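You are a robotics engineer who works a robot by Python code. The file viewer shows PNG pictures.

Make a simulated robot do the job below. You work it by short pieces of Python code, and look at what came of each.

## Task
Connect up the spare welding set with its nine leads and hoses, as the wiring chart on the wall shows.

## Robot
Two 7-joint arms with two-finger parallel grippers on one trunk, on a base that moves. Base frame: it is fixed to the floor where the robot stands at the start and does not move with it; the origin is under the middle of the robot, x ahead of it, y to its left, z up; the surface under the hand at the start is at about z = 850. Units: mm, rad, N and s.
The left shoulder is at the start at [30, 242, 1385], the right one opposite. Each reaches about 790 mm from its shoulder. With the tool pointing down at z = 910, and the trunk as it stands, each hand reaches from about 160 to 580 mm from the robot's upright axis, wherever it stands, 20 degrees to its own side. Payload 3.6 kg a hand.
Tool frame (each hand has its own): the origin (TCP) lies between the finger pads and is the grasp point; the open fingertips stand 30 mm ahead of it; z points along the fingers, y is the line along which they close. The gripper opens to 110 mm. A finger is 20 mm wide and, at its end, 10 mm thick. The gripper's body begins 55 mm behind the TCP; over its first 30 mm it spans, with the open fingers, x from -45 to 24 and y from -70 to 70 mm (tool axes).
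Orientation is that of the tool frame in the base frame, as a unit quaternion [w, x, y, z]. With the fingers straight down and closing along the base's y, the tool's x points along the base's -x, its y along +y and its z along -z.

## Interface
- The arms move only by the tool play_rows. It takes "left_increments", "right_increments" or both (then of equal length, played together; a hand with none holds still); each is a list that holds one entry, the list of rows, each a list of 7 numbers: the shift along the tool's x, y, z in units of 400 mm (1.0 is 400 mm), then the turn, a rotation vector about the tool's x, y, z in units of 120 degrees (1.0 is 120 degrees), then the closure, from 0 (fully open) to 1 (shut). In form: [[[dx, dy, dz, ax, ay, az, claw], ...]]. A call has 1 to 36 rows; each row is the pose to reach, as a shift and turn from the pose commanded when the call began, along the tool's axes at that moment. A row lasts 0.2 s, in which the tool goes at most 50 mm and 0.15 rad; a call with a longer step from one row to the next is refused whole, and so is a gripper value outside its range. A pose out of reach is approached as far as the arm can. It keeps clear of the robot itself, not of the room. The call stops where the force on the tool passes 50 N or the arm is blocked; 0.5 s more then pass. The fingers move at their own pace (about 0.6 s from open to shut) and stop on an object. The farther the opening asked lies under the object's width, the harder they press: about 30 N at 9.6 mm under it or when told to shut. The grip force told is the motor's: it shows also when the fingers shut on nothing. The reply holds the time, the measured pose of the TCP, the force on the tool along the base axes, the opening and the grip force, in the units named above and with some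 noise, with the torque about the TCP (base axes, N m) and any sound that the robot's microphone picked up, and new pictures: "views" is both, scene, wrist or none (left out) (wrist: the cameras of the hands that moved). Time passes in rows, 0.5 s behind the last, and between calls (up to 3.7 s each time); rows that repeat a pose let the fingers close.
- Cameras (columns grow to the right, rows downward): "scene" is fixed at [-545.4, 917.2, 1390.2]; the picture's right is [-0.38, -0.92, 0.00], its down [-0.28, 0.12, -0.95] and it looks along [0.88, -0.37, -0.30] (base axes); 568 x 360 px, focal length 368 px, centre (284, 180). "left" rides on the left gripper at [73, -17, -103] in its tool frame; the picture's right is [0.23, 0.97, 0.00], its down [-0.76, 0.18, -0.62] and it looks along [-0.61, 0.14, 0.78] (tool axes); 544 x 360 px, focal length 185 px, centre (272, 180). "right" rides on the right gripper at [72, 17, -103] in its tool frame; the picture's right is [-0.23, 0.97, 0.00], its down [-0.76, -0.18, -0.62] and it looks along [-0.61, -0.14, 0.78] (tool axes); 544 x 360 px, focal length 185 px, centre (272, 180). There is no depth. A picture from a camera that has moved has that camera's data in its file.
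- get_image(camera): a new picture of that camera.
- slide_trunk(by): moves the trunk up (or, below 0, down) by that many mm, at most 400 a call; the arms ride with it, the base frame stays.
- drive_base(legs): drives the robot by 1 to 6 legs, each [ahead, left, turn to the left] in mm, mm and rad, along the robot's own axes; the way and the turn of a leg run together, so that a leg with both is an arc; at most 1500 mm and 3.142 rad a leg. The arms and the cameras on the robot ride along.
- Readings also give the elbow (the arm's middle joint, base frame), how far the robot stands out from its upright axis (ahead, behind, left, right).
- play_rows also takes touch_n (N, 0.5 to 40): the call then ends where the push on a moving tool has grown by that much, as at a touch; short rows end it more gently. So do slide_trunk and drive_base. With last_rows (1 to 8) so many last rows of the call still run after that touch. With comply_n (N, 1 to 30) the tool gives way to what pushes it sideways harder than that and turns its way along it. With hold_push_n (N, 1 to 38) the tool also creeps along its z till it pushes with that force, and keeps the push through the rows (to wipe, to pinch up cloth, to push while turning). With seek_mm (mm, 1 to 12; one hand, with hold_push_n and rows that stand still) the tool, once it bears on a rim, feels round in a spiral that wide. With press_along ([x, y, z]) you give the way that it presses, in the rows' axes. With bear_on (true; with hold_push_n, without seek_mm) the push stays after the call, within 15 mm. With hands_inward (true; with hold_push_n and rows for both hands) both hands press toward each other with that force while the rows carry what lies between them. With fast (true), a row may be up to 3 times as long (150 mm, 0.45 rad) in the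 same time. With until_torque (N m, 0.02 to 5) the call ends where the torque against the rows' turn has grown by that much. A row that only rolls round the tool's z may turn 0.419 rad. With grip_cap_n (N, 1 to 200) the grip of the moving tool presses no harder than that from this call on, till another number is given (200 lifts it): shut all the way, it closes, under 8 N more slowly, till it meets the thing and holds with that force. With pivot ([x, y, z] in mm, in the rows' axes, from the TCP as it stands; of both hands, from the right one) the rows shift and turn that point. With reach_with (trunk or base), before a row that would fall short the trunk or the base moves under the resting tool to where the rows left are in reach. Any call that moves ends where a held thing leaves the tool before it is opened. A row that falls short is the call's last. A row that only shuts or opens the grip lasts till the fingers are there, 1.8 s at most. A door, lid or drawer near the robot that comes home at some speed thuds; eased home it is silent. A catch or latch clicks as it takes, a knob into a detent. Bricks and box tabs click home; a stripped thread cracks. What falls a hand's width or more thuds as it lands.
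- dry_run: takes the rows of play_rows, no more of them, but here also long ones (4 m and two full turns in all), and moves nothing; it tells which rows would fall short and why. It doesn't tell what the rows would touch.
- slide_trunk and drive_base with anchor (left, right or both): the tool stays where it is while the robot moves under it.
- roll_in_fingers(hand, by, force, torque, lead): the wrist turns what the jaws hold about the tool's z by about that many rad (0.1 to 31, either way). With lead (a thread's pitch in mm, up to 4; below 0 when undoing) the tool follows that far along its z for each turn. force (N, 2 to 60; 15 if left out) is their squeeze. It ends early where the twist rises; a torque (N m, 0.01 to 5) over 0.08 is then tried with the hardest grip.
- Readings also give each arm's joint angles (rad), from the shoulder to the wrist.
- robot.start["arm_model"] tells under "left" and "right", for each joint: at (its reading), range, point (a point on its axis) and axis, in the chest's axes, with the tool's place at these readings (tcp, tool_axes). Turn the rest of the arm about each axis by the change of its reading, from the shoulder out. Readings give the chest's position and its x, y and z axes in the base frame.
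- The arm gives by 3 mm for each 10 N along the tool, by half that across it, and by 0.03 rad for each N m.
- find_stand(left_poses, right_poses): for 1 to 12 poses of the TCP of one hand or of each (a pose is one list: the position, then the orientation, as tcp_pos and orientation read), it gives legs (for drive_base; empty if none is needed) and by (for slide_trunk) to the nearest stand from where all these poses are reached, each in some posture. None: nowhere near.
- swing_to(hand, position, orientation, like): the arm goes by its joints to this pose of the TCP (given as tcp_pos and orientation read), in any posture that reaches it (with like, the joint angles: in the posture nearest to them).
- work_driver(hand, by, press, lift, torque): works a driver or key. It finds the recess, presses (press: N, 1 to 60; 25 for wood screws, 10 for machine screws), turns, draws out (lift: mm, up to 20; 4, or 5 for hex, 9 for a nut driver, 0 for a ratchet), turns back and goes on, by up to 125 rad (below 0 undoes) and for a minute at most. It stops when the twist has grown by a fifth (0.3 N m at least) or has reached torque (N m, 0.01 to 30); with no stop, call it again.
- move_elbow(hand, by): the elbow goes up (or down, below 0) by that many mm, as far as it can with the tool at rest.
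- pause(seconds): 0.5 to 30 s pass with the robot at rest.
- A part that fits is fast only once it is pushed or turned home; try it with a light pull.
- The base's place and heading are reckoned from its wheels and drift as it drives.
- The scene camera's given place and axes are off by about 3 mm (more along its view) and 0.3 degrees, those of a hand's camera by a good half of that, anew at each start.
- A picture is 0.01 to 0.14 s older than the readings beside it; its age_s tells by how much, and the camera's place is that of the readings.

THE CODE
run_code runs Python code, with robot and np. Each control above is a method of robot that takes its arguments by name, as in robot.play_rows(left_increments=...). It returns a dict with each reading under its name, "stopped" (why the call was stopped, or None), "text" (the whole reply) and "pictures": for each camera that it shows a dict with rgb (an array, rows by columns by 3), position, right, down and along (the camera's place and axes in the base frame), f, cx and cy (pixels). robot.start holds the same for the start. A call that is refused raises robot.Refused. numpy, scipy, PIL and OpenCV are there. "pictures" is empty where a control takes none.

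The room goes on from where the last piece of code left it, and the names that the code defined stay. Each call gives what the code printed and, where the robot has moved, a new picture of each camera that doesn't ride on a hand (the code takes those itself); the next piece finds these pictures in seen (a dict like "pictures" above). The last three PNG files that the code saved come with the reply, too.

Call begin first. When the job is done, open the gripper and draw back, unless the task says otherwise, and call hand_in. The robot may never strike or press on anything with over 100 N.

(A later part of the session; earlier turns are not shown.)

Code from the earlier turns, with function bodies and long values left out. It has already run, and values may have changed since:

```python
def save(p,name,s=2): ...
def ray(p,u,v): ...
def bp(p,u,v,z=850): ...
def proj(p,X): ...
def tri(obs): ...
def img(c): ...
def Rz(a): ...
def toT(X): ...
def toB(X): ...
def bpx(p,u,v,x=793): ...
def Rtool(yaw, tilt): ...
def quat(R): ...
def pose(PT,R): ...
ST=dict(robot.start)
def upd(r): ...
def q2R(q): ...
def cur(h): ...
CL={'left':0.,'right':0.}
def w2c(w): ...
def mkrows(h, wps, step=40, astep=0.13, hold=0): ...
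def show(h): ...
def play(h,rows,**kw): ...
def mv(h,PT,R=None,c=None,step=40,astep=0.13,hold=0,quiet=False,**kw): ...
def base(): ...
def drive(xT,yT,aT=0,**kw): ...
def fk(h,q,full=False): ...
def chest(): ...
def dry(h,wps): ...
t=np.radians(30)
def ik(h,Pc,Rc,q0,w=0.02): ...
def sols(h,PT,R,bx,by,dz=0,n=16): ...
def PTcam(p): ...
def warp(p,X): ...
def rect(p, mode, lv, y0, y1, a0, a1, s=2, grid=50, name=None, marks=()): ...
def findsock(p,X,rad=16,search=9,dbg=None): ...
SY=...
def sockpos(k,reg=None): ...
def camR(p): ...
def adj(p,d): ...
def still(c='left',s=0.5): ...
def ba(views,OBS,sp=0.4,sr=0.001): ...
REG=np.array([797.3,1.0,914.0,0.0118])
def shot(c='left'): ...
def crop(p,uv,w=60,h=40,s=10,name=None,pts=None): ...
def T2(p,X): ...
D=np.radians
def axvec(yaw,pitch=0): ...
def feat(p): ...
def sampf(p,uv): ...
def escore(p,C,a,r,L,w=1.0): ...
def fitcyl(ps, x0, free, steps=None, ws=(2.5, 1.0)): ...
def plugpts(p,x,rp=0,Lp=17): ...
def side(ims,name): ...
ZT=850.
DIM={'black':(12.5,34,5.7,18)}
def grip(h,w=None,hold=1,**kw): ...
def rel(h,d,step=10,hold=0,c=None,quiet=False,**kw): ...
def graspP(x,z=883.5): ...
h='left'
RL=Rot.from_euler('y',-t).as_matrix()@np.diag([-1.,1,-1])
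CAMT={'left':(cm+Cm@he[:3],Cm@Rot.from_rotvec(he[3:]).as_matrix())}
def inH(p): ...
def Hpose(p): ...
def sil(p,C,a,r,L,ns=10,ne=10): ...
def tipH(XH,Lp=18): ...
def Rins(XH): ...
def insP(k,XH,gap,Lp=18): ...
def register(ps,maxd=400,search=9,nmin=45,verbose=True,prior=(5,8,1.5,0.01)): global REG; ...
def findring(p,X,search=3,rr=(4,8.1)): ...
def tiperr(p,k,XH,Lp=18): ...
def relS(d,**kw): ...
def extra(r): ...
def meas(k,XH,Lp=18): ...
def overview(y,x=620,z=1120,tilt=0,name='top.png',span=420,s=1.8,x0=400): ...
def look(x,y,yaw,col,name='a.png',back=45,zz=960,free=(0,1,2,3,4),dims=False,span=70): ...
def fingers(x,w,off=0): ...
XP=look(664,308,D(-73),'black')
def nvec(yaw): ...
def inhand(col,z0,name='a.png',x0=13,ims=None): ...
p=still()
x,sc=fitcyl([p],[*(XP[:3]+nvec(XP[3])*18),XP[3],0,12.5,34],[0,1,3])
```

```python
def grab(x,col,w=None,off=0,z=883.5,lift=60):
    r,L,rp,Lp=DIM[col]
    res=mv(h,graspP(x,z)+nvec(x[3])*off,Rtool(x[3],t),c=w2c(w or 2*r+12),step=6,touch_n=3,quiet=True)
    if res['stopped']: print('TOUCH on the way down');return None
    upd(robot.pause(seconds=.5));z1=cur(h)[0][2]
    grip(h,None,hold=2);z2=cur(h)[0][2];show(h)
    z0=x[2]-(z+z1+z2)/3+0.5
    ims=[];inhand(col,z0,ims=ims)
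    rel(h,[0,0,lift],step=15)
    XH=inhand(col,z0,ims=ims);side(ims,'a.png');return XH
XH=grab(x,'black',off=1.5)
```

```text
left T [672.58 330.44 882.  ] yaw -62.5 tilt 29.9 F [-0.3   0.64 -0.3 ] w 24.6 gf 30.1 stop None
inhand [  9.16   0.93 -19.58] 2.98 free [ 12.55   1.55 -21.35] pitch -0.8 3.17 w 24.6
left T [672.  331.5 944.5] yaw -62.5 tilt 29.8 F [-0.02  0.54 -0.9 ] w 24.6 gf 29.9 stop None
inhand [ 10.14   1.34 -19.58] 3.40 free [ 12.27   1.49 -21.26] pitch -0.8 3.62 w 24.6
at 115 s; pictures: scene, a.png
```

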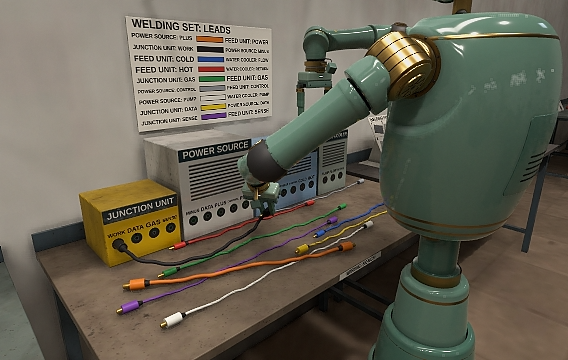

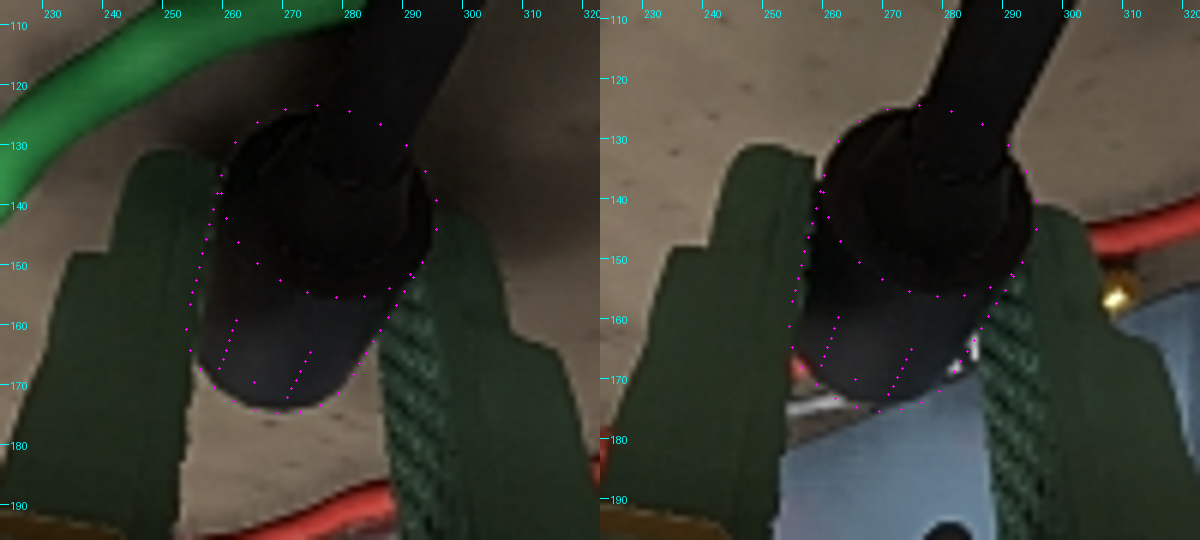

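```python
def approach(k,XH,col,name='a.png'):
    r,L,rp,Lp=DIM[col]
    mv(h,insP(k,XH,50,Lp)+[0,0,12],Rins(XH),quiet=True);p=still();register([p],search=12,prior=(6,10,1.5,0.01))
    mv(h,insP(k,XH,14,Lp),Rins(XH),step=15,quiet=True,touch_n=6);p=still();register([p],search=4,prior=(3,3,2,0.004))
    d,rr,sc=findring(p,sockpos(k));print('ring',d,rr,round(float(sc),1),'tip',*tiperr(p,k,XH,Lp));show(h)
    q=inH(p);x,sc=fitcyl([q],XH,[0,1,2,4],ws=(1,));print('inhand now',x[:3],np.degrees(x[4]).round(1),round(sc,2))
    S=sockpos(k)
    side([crop(q,proj(q,XH[:3]),50,45,6,pts=plugpts(q,XH,rp,Lp)),rect(p,'x',S[0],S[1]-115,S[1]+65,860,968,s=5,marks=[sockpos(j) for j in SY],grid=0)],name)
    return p
XH=np.array([12.1,1.4,-21.1,0,0,12.5,34]);k='P_MINUS'
mv(h,[680,450,970],Rtool(D(-25),t))
p=approach(k,XH,'black')
```

```text
left T [682.33 449.63 968.9 ] yaw -25.2 tilt 30.3 F [-0.07 -0.5  -1.  ] w 24.7 gf 29.6 stop None
REG [797.95  -0.02 914.03] yaw 0.57 J_WORK:46(0.2,0.2) J_DATA:72(0.0,0.2) J_GAS:72(-0.1,0.3) P_DATA:56(-0.0,0.1) P_PLUS:72(-0.1,-0.0) P_CONTROL:72(-0.1,-0.1) P_PUMP:72(0.1,-0.1)
REG [798.85  -0.3  913.86] yaw 0.67 J_WORK:49(-0.1,-0.2) J_DATA:72(-0.0,-0.1) J_GAS:72(0.0,-0.0) J_SENSE:55(0.1,-0.0) P_DATA:60(0.1,0.0) P_PLUS:72(0.0,0.0) P_CONTROL:72(-0.0,0.0) P_PUMP:62(0.0,0.1)
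ring [0.2 0. ] 7.0 34.7 tip [13.19  0.66 -0.46] [-0.23 -0.25]
left T [735.68 529.29 936.2 ] yaw 0.3 tilt 29.7 F [-0.26 -0.12 -1.9 ] w 24.7 gf 29.4 stop None
inhand now [ 12.22   1.41 -20.89] 0.4 3.14
at 121 s; pictures: scene, a.png
```

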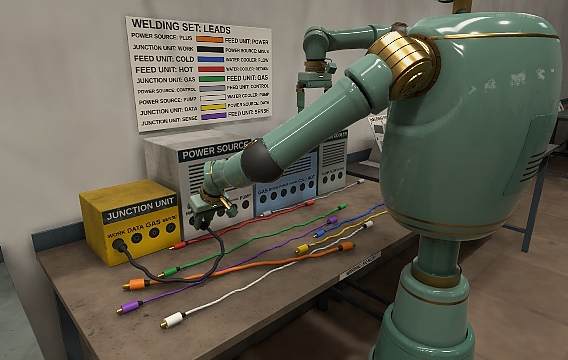

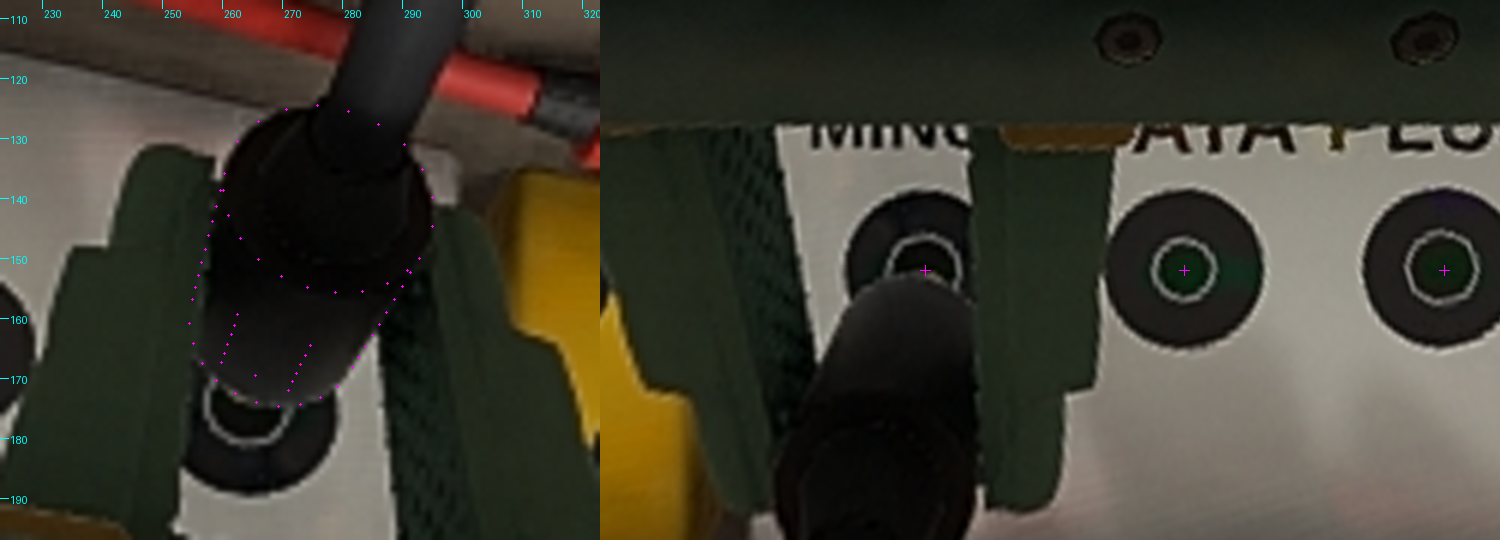

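```python
def FS():
    f=ST.get('left_ft_force');return Rz(-REG[3])@toT(f)
def Fm():
    r=upd(robot.pause(seconds=.5));return Rz(-REG[3])@toT(r.get('left_mean force',r['left_ft_force']))
BIAS=np.array([0,0.1,0.6])
def push(k,XH,col,fmax=22):
    r_,L,rp,Lp=DIM[col]
    p,e=meas(k,XH,Lp);e=e-BIAS
    relS([e[0]-3,e[1],e[2]],step=4,hold=2,quiet=True);F0=Fm();p,e=meas(k,XH,Lp);print('at mouth',e,F0);e=e-BIAS
    if np.hypot(e[1],e[2])>0.5:
        relS([0,e[1],e[2]],step=4,hold=2,quiet=True);F0=Fm();p,e=meas(k,XH,Lp);print('at mouth',e,F0);e=e-BIAS
    r=relS([e[0]+9,0,0],step=1.5,hold=2,touch_n=8,quiet=True);F=Fm();p,e=meas(k,XH,Lp);print('entered',e,F,extra(r))
    if e[0]>-4.5: print('NOT ENTERED');return False
    d=F-F0;lat=np.clip(np.array([0,d[1],d[2]])/6,-1.2,1.2)
    if np.linalg.norm(lat)>0.3: relS(lat,hold=1,quiet=True)
    r=relS([Lp+e[0]+12,0,0],step=1.5,hold=1,touch_n=max(10,fmax+d[0]),quiet=True);F=Fm();p,e=meas(k,XH,Lp);snd=extra(r);print('pushed',e,F,snd)
    return any('snap' in s for s in snd)
def release(k,XH,col,pull=4.,w=None):
    r_,L,rp,Lp=DIM[col]
    F=Fm();d=max(0,(pull-F[0])/2.7)
    r=relS([-d,0,0],step=2,hold=1,quiet=True);F=Fm()
    if F[0]<pull-2: r=relS([-min(3,(pull-F[0])/2.7),0,0],step=2,hold=1,quiet=True);F=Fm()
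    p,e=meas(k,XH,Lp);print('pull test',e,F,extra(r))
    relS([(F[0]+3)/2.7,0,0],step=2,hold=1,quiet=True)
    grip(h,w or 2*r_+9);r=relS([-10,0,35],step=12,quiet=True);print(extra(r))
    r=relS([-55,0,45],step=25);p=still();return p
ok=push(k,XH,'black');print(ok)
if ok: p=release(k,XH,'black');save(p,'left.png')
```

```text
at mouth [2.95 0.45 0.29] [ 0.26 -0.5  -0.84]
entered [-6.47 -0.39 -0.38] [-6.24  0.82  1.8 ] []
left T [767.92 530.17 935.  ] yaw 0.3 tilt 29.5 F [-5.93 -0.87  0.1 ] w 24.7 gf 29.9 stop stopped in row 12 (left hand): the force on the tool changed by as much as was asked; the commanded pose now lies on the row's line, as far along as the tool got
pushed [-18.23  -0.15  -0.13] [-5.71 -0.96  0.53] ['heard: snap', "stopped in row 12 (left hand): the force on the tool changed by as much as was asked; the commanded pose now lies on the row's line, as far along as the tool got"]
True
pull test [-18.21  -0.14  -0.15] [ 3.64  1.24 -1.87] []
[]
left T [ 701.29  530.43 1015.2 ] yaw 0.6 tilt 29.9 F [-0.46  0.8  -0.1 ] w 33.6 gf 0.1 stop None
at 135 s; pictures: scene, left.png
```

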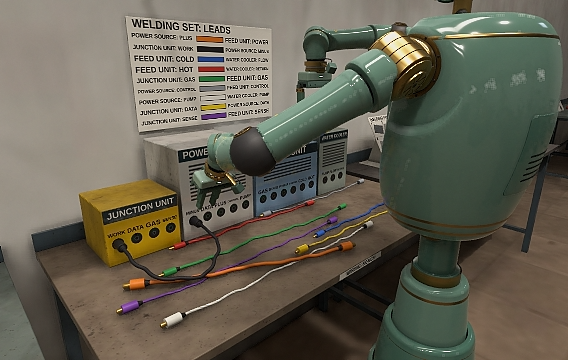

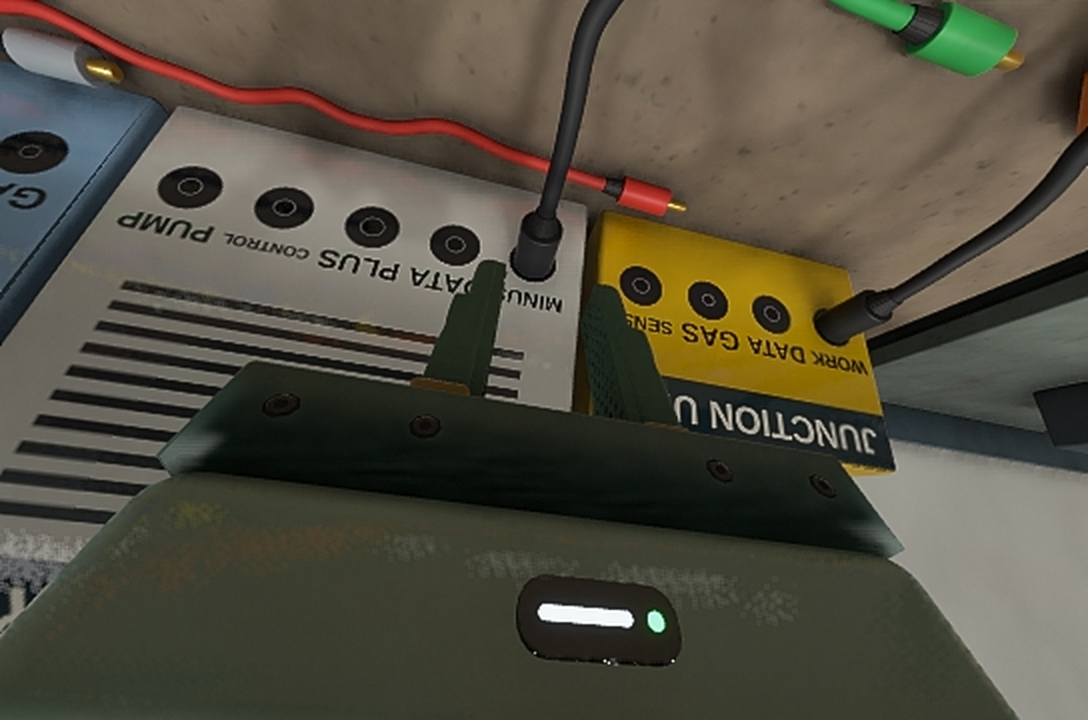

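```python
BIAS=np.array([0,0,0.2])
DIM['green']=(9,34,2.5,15)
rel(h,[-60,0,30],step=30,quiet=True)
drive(175,300)
p=overview(680,z=1100,span=250,s=2.5,x0=500)
```

```text
base [168.75 308.46   0.  ] None
REG [799.01   2.45 913.49] yaw 0.51 J_DATA:64(0.1,0.1) P_MINUS:51(-0.2,-0.3) P_DATA:62(-0.1,-0.0) P_PLUS:69(-0.1,-0.1) P_CONTROL:72(0.0,0.1)
at 140 s; pictures: scene, top.png
```

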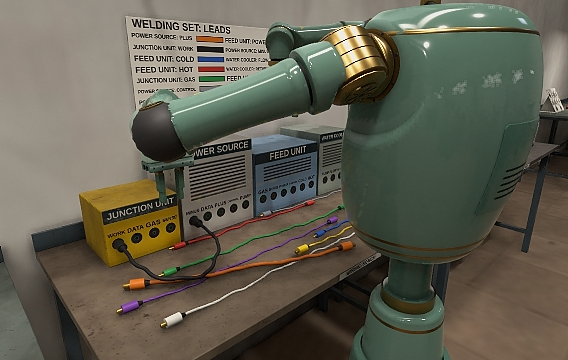

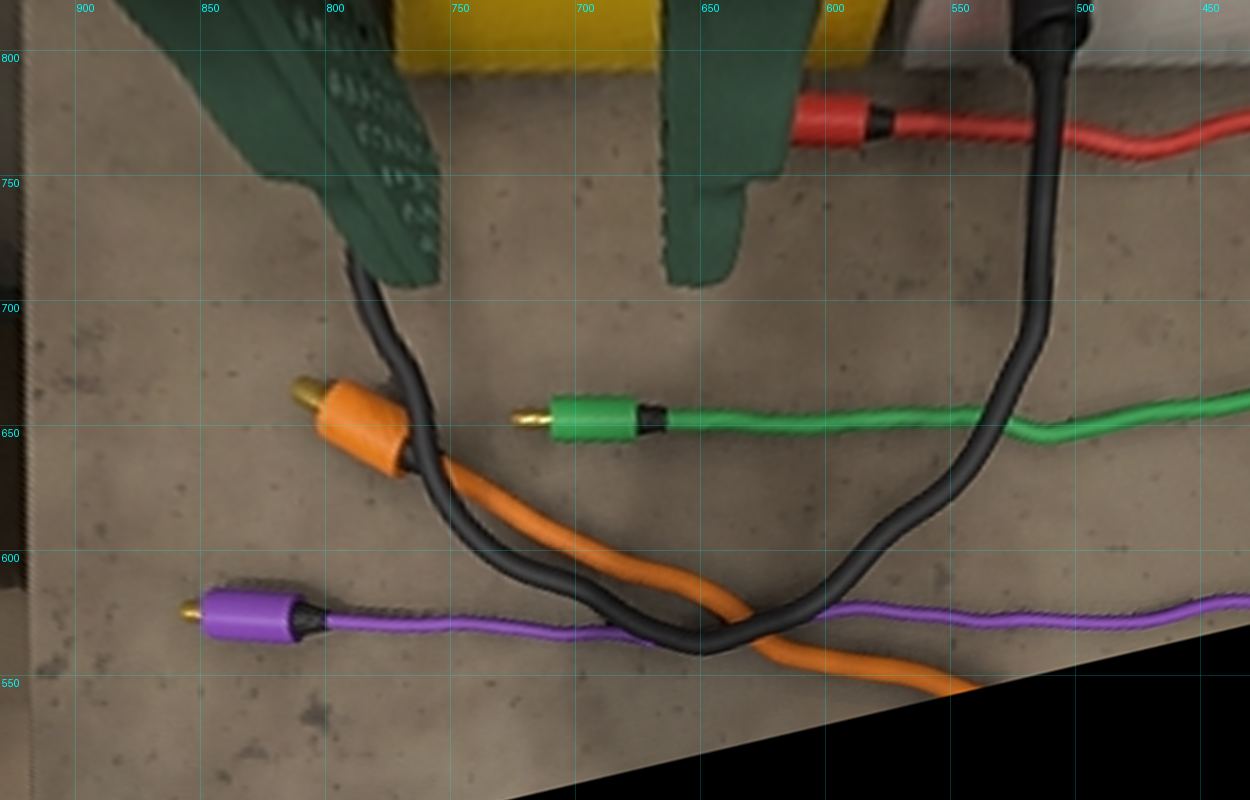

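```python
mv(h,[640,700,1030],Rtool(D(45),0),quiet=True)
XP=look(653,693,D(90),'green',dims=True,free=(0,1,2,3))
```

```text
plug [651.53 690.73 859.72] yaw,pitch [90.01  0.  ] r,L [ 8.58 33.59] sc 4.86 flat fit [651.94 690.76 859.  ] 89.46554082981991 q [0.862, 0.576, -1.264, 1.133, 1.199, -1.827, 2.784]
at 146 s; pictures: scene, a.png
```

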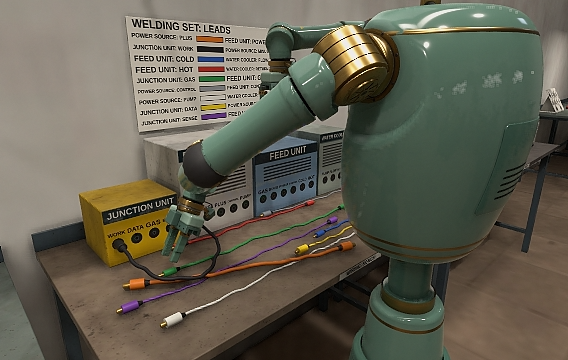

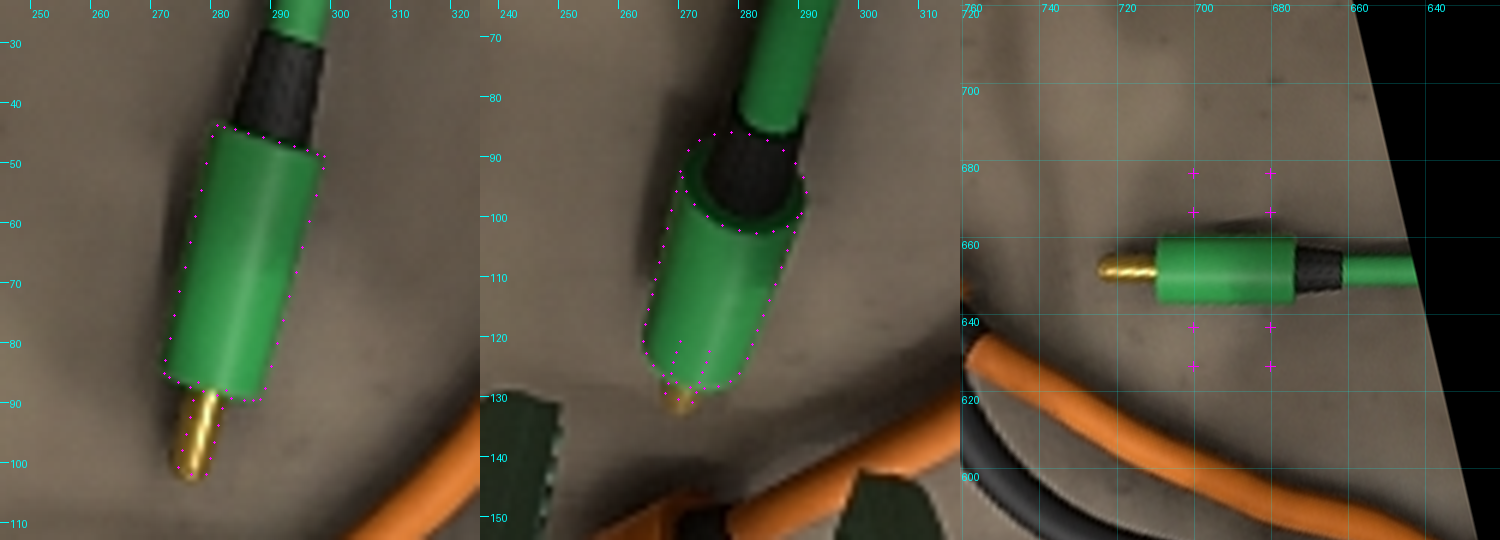

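```python
DIM['green']=(8.5,34,3.2,16)
XP[2]=ZT+8.5
XH=grab(XP,'green',z=883,lift=45)
```

```text
left T [650.36 678.42 882.2 ] yaw 89.7 tilt 30.2 F [-0.88  0.21  1.6 ] w 16.7 gf 29.7 stop None
inhand [ 13.74   2.18 -23.57] 3.68 free [ 25.27   4.21 -30.06] pitch 3.0 4.08 w 16.7
left T [650.97 676.82 928.3 ] yaw 89.6 tilt 30.1 F [-0.01 -0.63 -0.9 ] w 16.7 gf 29.6 stop None
inhand [ 13.26   1.87 -23.57] 3.82 free [ 16.07   2.22 -25.  ] pitch 1.6 3.85 w 16.7
at 151 s; pictures: scene, a.png
```

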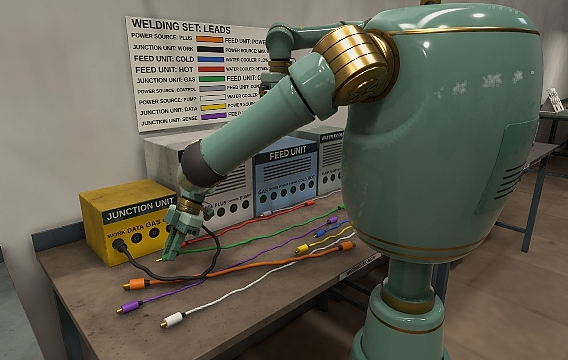

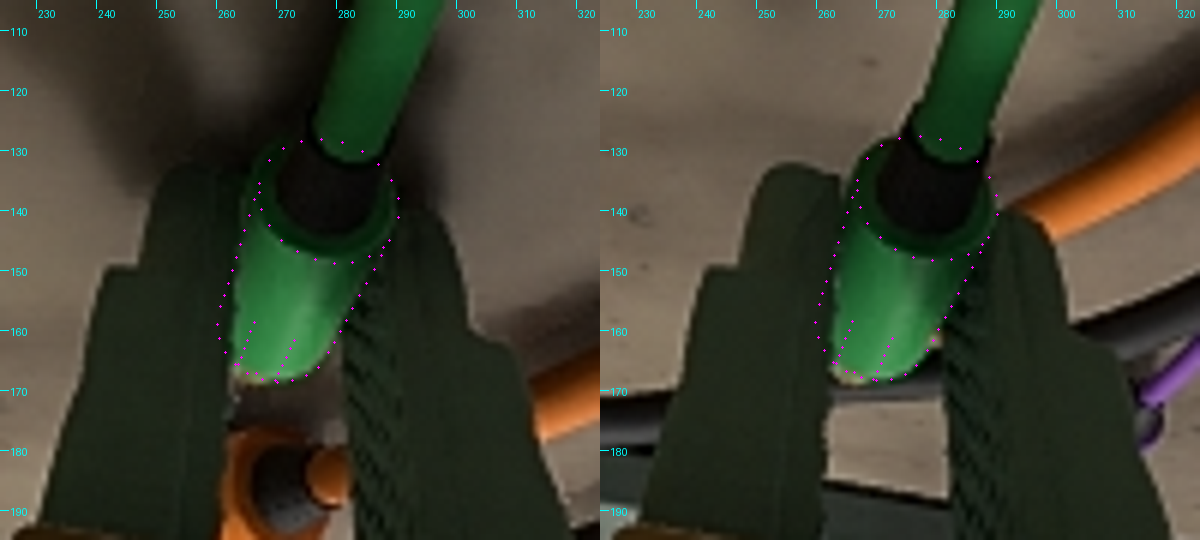

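```python
def escore(p,C,a,r,L,w=1.0):
    P,N=sil(p,C,a,r,L)
    if p.get('held'):
        m=np.abs((P-C)[:,1])<0.72*r;P=P[m];N=N[m]
    uv=proj(p,P);n=proj(p,P+0.1*N)-uv;n/=np.linalg.norm(n,axis=1,keepdims=True)+1e-9
    g=np.linalg.norm(sampf(p,uv+w*n)-sampf(p,uv-w*n),axis=-1)
    return np.mean(np.sqrt(g+1))
def inH(p):
    c,C=CAMT[p['cam']];C=RL@C
    return dict(p,position=RL@c,right=C[:,0],down=C[:,1],along=C[:,2],held=True)
def inhand(col,z0,name='a.png',x0=13,ims=None):
    r,L,rp,Lp=DIM[col];p=still();q=inH(p)
    x,sc=fitcyl([q],[x0,1.4,z0,0,0,r,L],[0],ws=(2,1))
    x2,sc2=fitcyl([q],x,[0,4],ws=(1,))
    print('inhand',x[:3],'%.2f'%sc,'free',x2[:3],'pitch %.1f'%np.degrees(x2[4]),'%.2f'%sc2,'w',ST[h+'_grip_width'])
    im=crop(q,proj(q,x[:3]),50,45,6,pts=plugpts(q,x,rp,Lp))
    if ims is not None: ims.append(im)
    else: im.save(name)
    return x
def approach(k,XH,col,name='b.png'):
    r,L,rp,Lp=DIM[col]
    mv(h,insP(k,XH,50,Lp)+[0,0,12],Rins(XH),quiet=True);p=still();register([p],search=12,prior=(6,10,1.5,0.01))
    mv(h,insP(k,XH,14,Lp),Rins(XH),step=15,quiet=True,touch_n=6);p=still();register([p],search=4,prior=(3,3,2,0.004))
    d,rr,sc=findring(p,sockpos(k));print('ring',d,rr,round(float(sc),1),'tip',*tiperr(p,k,XH,Lp));show(h)
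    q=inH(p);x,sc=fitcyl([q],XH,[0,4],ws=(1,));print('inhand now',x[:3],np.degrees(x[4]).round(1),round(sc,2))
    S=sockpos(k)
    side([crop(q,proj(q,XH[:3]),50,45,6,pts=plugpts(q,XH,rp,Lp)),rect(p,'x',S[0],S[1]-115,S[1]+65,860,968,s=5,marks=[sockpos(j) for j in SY],grid=0)],name)
    return p
XH=inhand('green',-24.0);k='J_GAS'
mv(h,[665,665,965],Rtool(D(45),t))
p=approach(k,XH,'green')
```

```text
inhand [ 13.74   1.4  -24.  ] 4.16 free [ 14.16   1.4  -24.  ] pitch 1.9 4.31 w 16.7
left T [666.11 666.26 964.9 ] yaw 45.0 tilt 30.1 F [ 0.43 -0.58 -0.8 ] w 16.7 gf 29.9 stop None
REG [799.12   3.09 914.69] yaw 0.47 J_WORK:45(0.2,0.2) J_SENSE:72(-0.0,0.1) P_MINUS:45(-0.2,-0.1) P_DATA:72(0.0,-0.0) P_PLUS:72(-0.0,-0.1)
REG [798.43   0.86 914.64] yaw 0.49 J_SENSE:72(-0.0,0.0) P_DATA:62(0.0,-0.0)
ring [ 0.4 -0.2] 4.5 25.6 tip [13.29 -1.75 -0.48] [-0.2  -0.28]
left T [735.48 663.23 938.1 ] yaw 0.3 tilt 29.7 F [-0.32 -0.31  0.6 ] w 16.7 gf 29.5 stop None
inhand now [ 14.54   1.4  -24.  ] 1.1 3.62
at 159 s; pictures: scene, a.png, b.png
```

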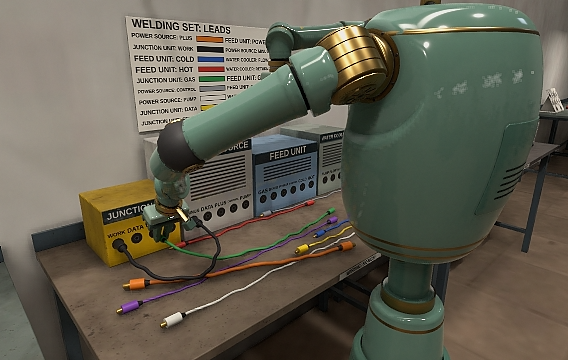

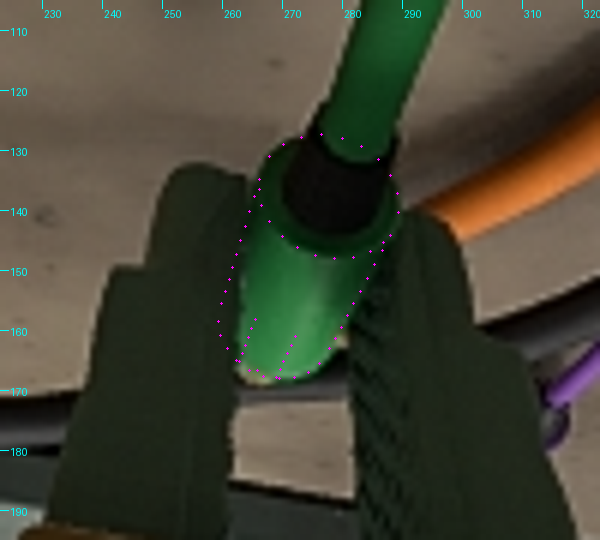

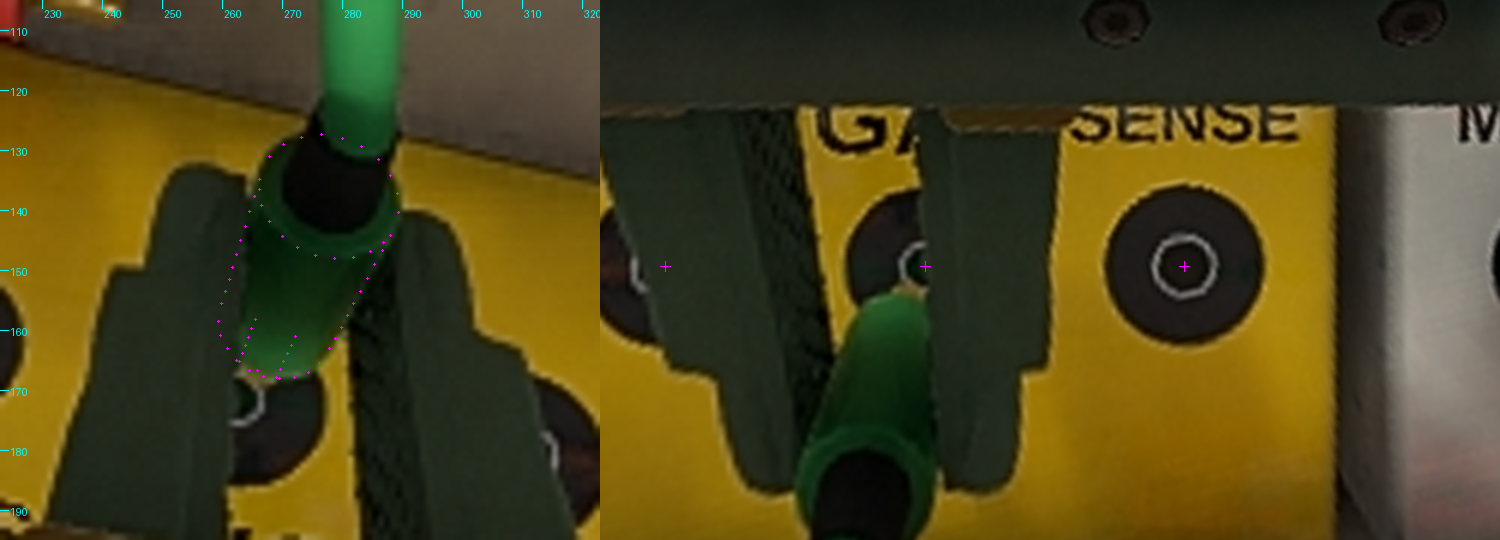

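```python
def push(k,XH,col,fmax=22):
    r_,L,rp,Lp=DIM[col]
    p,e=meas(k,XH,Lp);e=e-BIAS
    relS([e[0]-3,e[1],e[2]],step=4,hold=2,quiet=True);F0=Fm();p,e=meas(k,XH,Lp);print('at mouth',e,F0);e=e-BIAS
    if np.hypot(e[1],e[2])>0.5:
        relS([0,e[1],e[2]],step=4,hold=2,quiet=True);F0=Fm();p,e=meas(k,XH,Lp);print('at mouth',e,F0);e=e-BIAS
    r=relS([e[0]+8,0,0],step=1.5,hold=2,touch_n=8,quiet=True);F=Fm();p,e=meas(k,XH,Lp);print('entered',e,F,extra(r))
    if e[0]>-4.0: print('NOT ENTERED');return False
    d=F-F0;lat=np.clip(np.array([0,d[1],d[2]])/7,-1.0,1.0)
    if np.linalg.norm(lat)>0.3: relS(lat,hold=1,quiet=True)
    return home(k,XH,col,fmax,e)
def home(k,XH,col,fmax,e):
    r_,L,rp,Lp=DIM[col];snap=False
    for i in range(3):
        F=Fm();goal=16 if snap else fmax
        if snap and F[0]<-13:break
        r=relS([max(Lp+e[0],0)+(goal+F[0])/2.7,0,0],step=1.5,hold=1,touch_n=max(6,goal+2+F[0]),quiet=True);F=Fm();p,e=meas(k,XH,Lp)
        snd=[s for s in extra(r) if 'heard' in s];print('pushed',e,F,snd);snap|=any('snap' in s for s in snd)
        if not snap and F[0]<-fmax+3:break
    return snap
def rel(h,d,step=10,hold=0,c=None,quiet=False,**kw):
    p0,R0=cur(h);v=R0.T@toB(np.array(d,float));n=min(36-hold,max(1,int(np.ceil(np.linalg.norm(v)/step))))
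    rows=[[float(x) for x in v*i/n/400]+[0,0,0,CL[h] if c is None else c] for i in range(1,n+1)]
    r=play(h,rows+[rows[-1]]*hold,**kw)
    if not quiet or (r['stopped'] and 'as much as was asked' not in r['stopped']):show(h)
    return r
XH[0]=14.2;XH[4]=D(1)
ok=push(k,XH,'green');print(ok)
if ok: p=release(k,XH,'green');save(p,'left.png')
```

```text
at mouth [2.38 0.41 0.34] [-0.29  0.04 -0.15]
entered [-6.61 -0.05  0.3 ] [-4.53  0.46  0.75] []
pushed [-17.45  -0.04   0.68] [-15.39  -0.36   1.92] ['heard: snap']
True
pull test [-17.43  -0.03   0.28] [ 2.73  0.37 -0.73] []
[]
left T [ 700.3   661.26 1017.6 ] yaw 0.3 tilt 29.8 F [-0.32 -0.31  0.1 ] w 26.4 gf 0.0 stop None
at 178 s; pictures: scene, left.png
```

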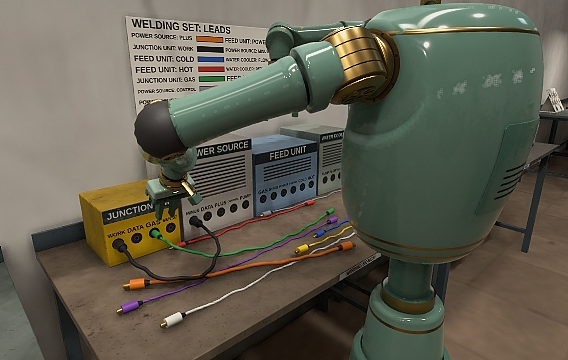

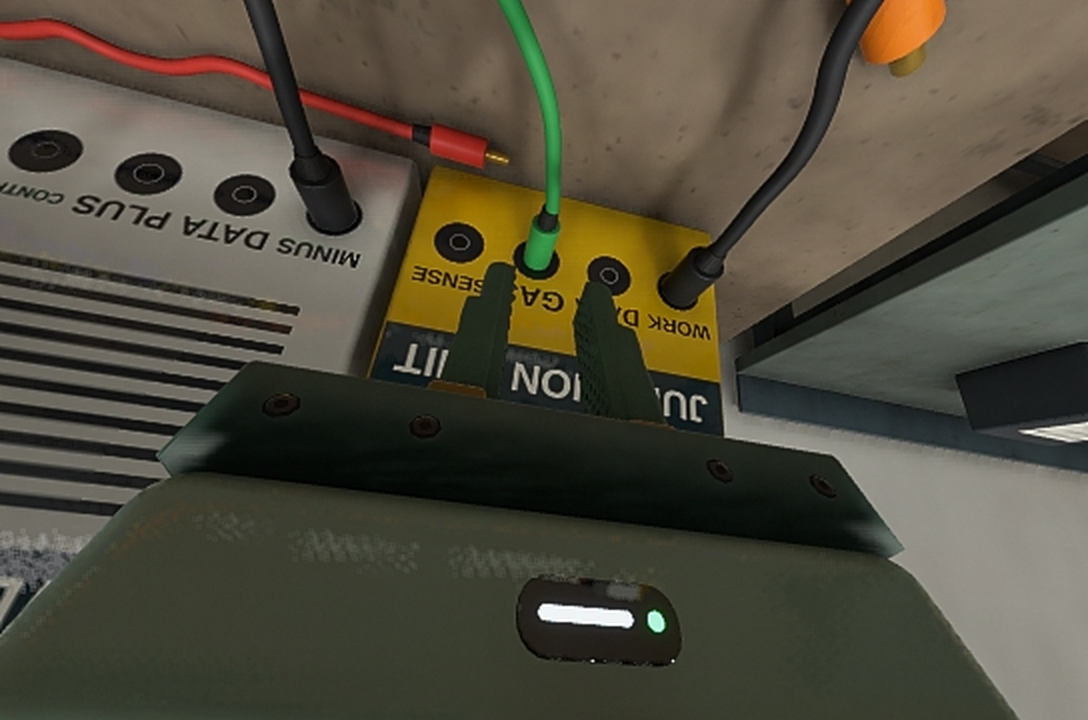

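```python
mv(h,[610,600,1120],Rtool(0,0),quiet=True)
drive(175,-100)
p=overview(80,x=600,z=1150,span=450,s=1.7,x0=420)
```

```text
base [ 173.21 -104.94   -0.  ] None
REG [798.29  -5.97 915.27] yaw 0.15 F_POWER:62(0.1,-0.3) F_HOT:67(1.3,0.2) W_PUMP:66(-3.7,0.6)
at 184 s; pictures: scene, top.png
```

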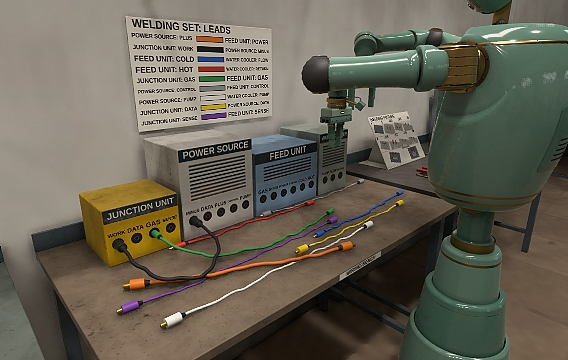

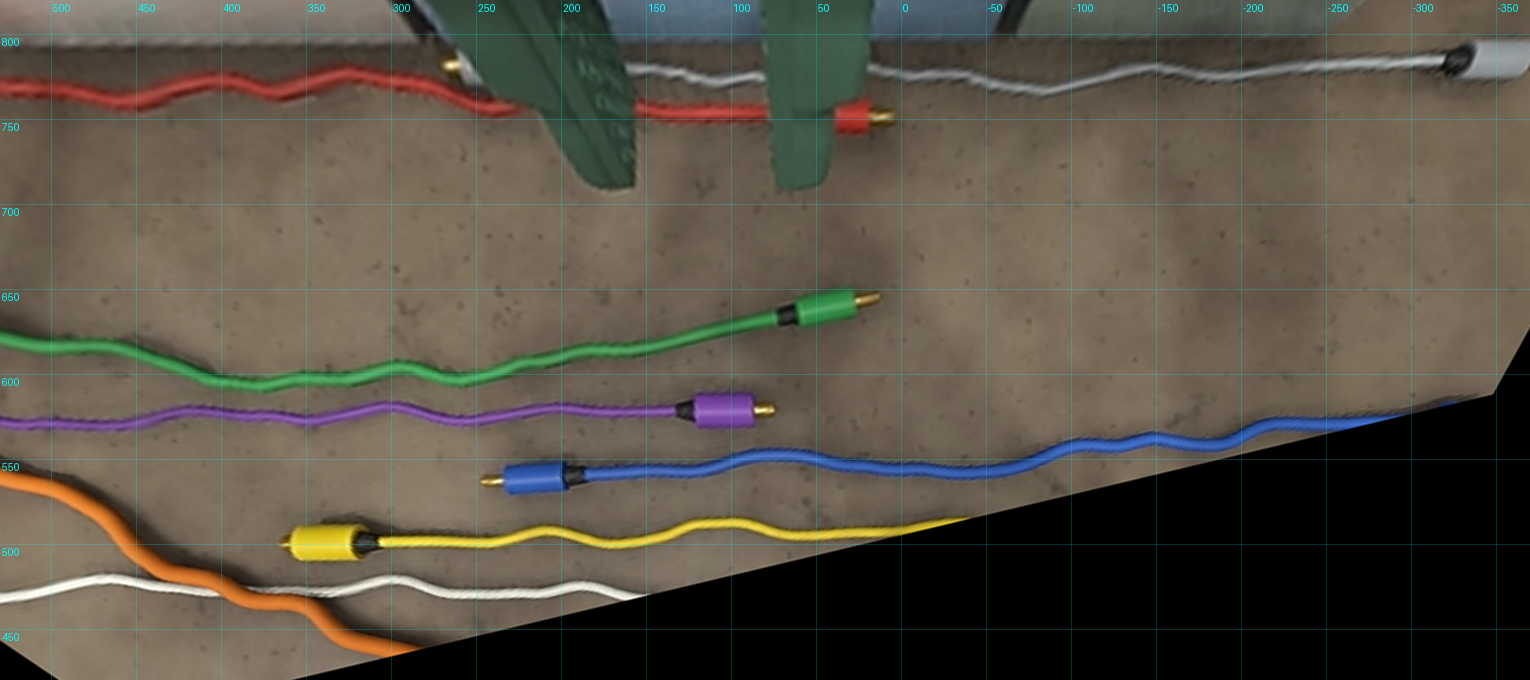

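```python
for j in SY:
    if j[0]=='W':SY[j]-=5.15
def grab(x,col,w=None,off=0,z=None,lift=50):
    r,L,rp,Lp=DIM[col];z=z or (883.5 if r>10 else 883)
    res=mv(h,graspP(x,z)+nvec(x[3])*off,Rtool(x[3],t),c=w2c(w or 2*r+12),step=6,touch_n=3,quiet=True)
    if res['stopped']: print('TOUCH on the way down');return None
    p=still();z1=cur(h)[0][2];z3=Hpose(p)[0][2]
    grip(h,None,hold=2);z2=cur(h)[0][2];show(h)
    z0=x[2]-(z+z1+z2+z3)/4;print('z',z1,z2,z3)
    ims=[];inhand(col,z0,ims=ims)
    rel(h,[0,0,lift],step=15)
    XH=inhand(col,z0,ims=ims);side(ims,'b.png');return XH
XP=look(640,45,D(-81),'green')
XP[2]=ZT+8.5
XH=grab(XP,'green')
```

```text
plug [638.86  41.32 857.36] yaw,pitch [-77.58   4.63] r,L [ 8.5 34. ] sc 4.77 flat fit [638.24  41.2  858.5 ] -78.50989156638755 q [0.791, 0.661, -1.264, 1.372, 1.677, -1.004, -0.611]
left T [635.84  55.33 883.6 ] yaw -77.7 tilt 30.1 F [-1.24 -0.2   0.5 ] w 16.6 gf 30.1 stop None
z 883.4 883.6 882.521786320927
inhand [ 14.25   1.4  -24.63] 3.52 free [ 14.3    1.4  -24.63] pitch 0.4 3.54 w 16.6
left T [635.39  54.95 933.1 ] yaw -77.7 tilt 30.1 F [0.13 0.38 0.2 ] w 16.6 gf 29.7 stop None
inhand [ 14.62   1.4  -24.63] 3.95 free [ 14.61   1.4  -24.63] pitch 0.0 3.95 w 16.6
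at 195 s; pictures: scene, a.png, b.png
```

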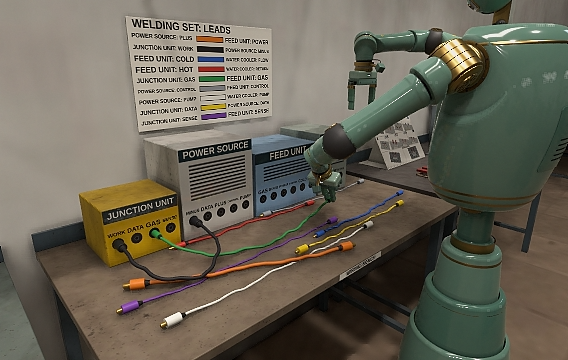

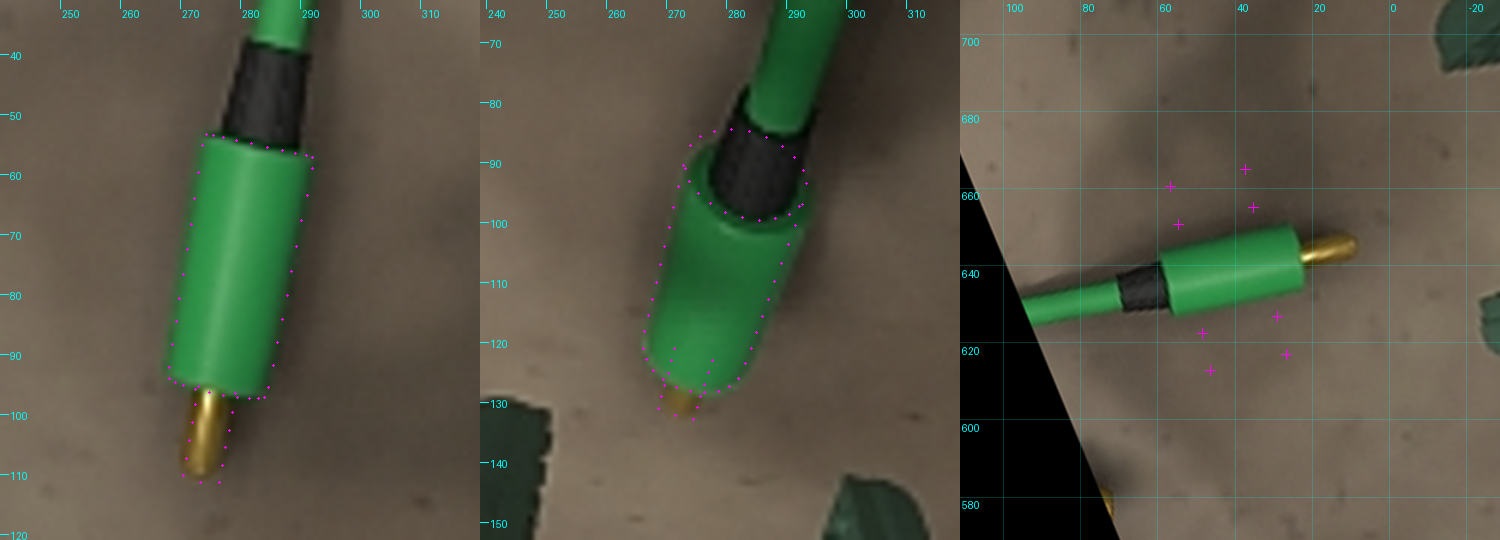

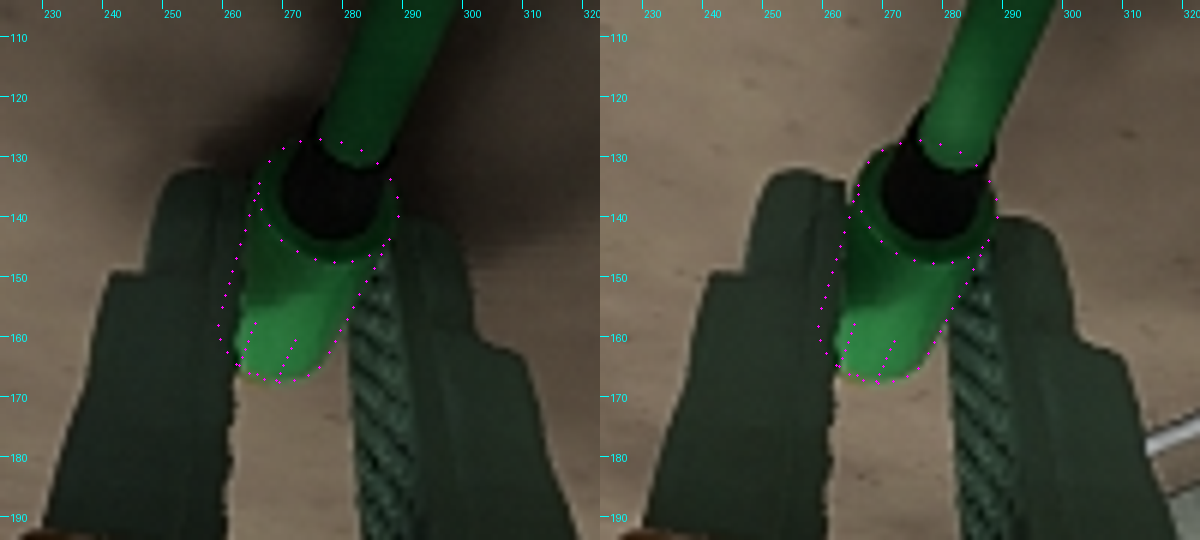

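```python
k='F_GAS'
mv(h,[655,170,975],Rtool(D(-35),t),quiet=True)
p=approach(k,XH,'green')
```

```text
REG [798.48  -6.68 914.19] yaw 0.42 P_MINUS:49(0.2,0.2) P_DATA:72(-0.0,0.3) P_PLUS:72(-0.1,0.3) P_CONTROL:72(-0.1,0.2) P_PUMP:45(0.0,0.2) F_SENSE:72(-0.2,0.0) F_POWER:72(-0.1,-0.1) F_CONTROL:72(-0.0,-0.1) F_COLD:72(0.0,-0.2) F_HOT:55(0.1,-0.2)
REG [799.92  -6.74 915.02] yaw 0.50 P_MINUS:49(-0.1,-0.1) P_DATA:72(-0.0,-0.1) P_PLUS:72(-0.0,-0.0) P_CONTROL:72(0.0,0.0) P_PUMP:72(0.2,-0.0) F_SENSE:72(-0.0,0.0) F_POWER:72(-0.0,-0.0) F_CONTROL:72(0.0,0.0) F_COLD:61(-0.0,0.0)
ring [0.4 0. ] 4.25 28.1 tip [12.55 -0.36 -0.95] [ 0.18 -0.16]
left T [739.53 234.91 939.4 ] yaw 0.6 tilt 29.9 F [ 0.53 -0.61  0.  ] w 16.6 gf 30.0 stop None
inhand now [ 14.68   1.4  -24.63] -0.5 3.51
at 201 s; pictures: scene, b.png
```

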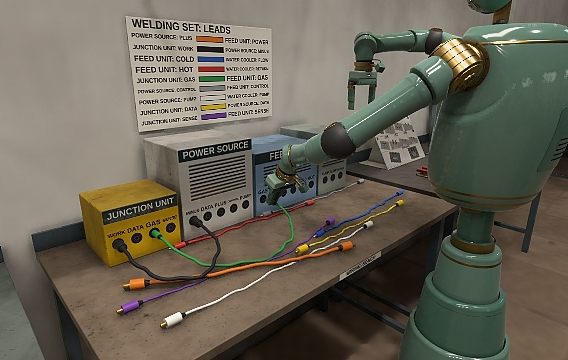

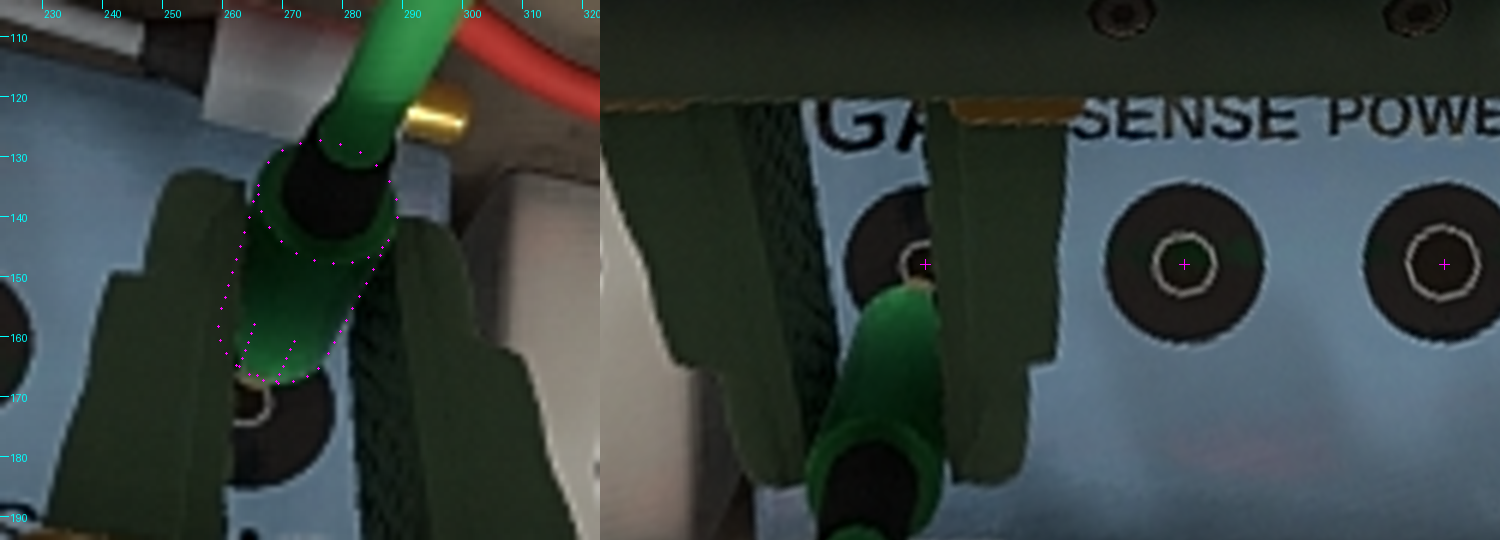

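```python
ok=push(k,XH,'green');print(ok)
if ok:
    p=release(k,XH,'green');save(p,'left.png')
    mv(h,[690,-30,980],Rtool(0,D(10)),c=0,quiet=True);C1=still();register([C1])
    mv(h,[690,-110,950],Rtool(0,D(30)),quiet=True);C2=still();register([C2])
    mv(h,[720,-60,990],Rtool(0,D(0)),quiet=True);C3=still()
    rect(C3,'z',856,-380,200,680,830,s=2.8,name='top.png',grid=20)
    rect(C2,'x',sockpos('W_PUMP')[0],-280,130,850,990,s=3.5,name='panel.png',marks=[sockpos(j) for j in SY])
```

```text
at mouth [ 2.74 -0.29  0.57] [-0.01  0.28 -0.47]
entered [-5.31 -0.32 -0.31] [-5.   -0.84  1.47] []
pushed [-16.21  -0.18   0.04] [-20.1   -0.77   3.92] ['heard: snap']
True
pull test [-16.1   -0.16  -0.12] [6.01 0.76 0.8 ] []
[]
left T [ 705.14  236.06 1019.1 ] yaw 0.7 tilt 30.0 F [-0.02  0.54  0.3 ] w 25.7 gf 0.0 stop None
REG [797.8   -7.08 914.11] yaw 0.41 F_GAS:56(-0.1,-0.3) F_CONTROL:59(0.0,0.0) F_COLD:58(0.1,-0.0) F_HOT:57(0.3,-0.0) W_PUMP:46(-0.4,0.1) W_RETURN:61(0.0,0.1)
REG [797.04  -8.43 914.37] yaw 0.57 F_SENSE:71(-0.1,-0.2) F_POWER:72(0.1,-0.2) F_HOT:72(0.6,-0.0) W_PUMP:72(-0.1,0.1) W_FLOW:72(-0.0,0.1)
at 224 s; pictures: scene, left.png, top.png, panel.png
```

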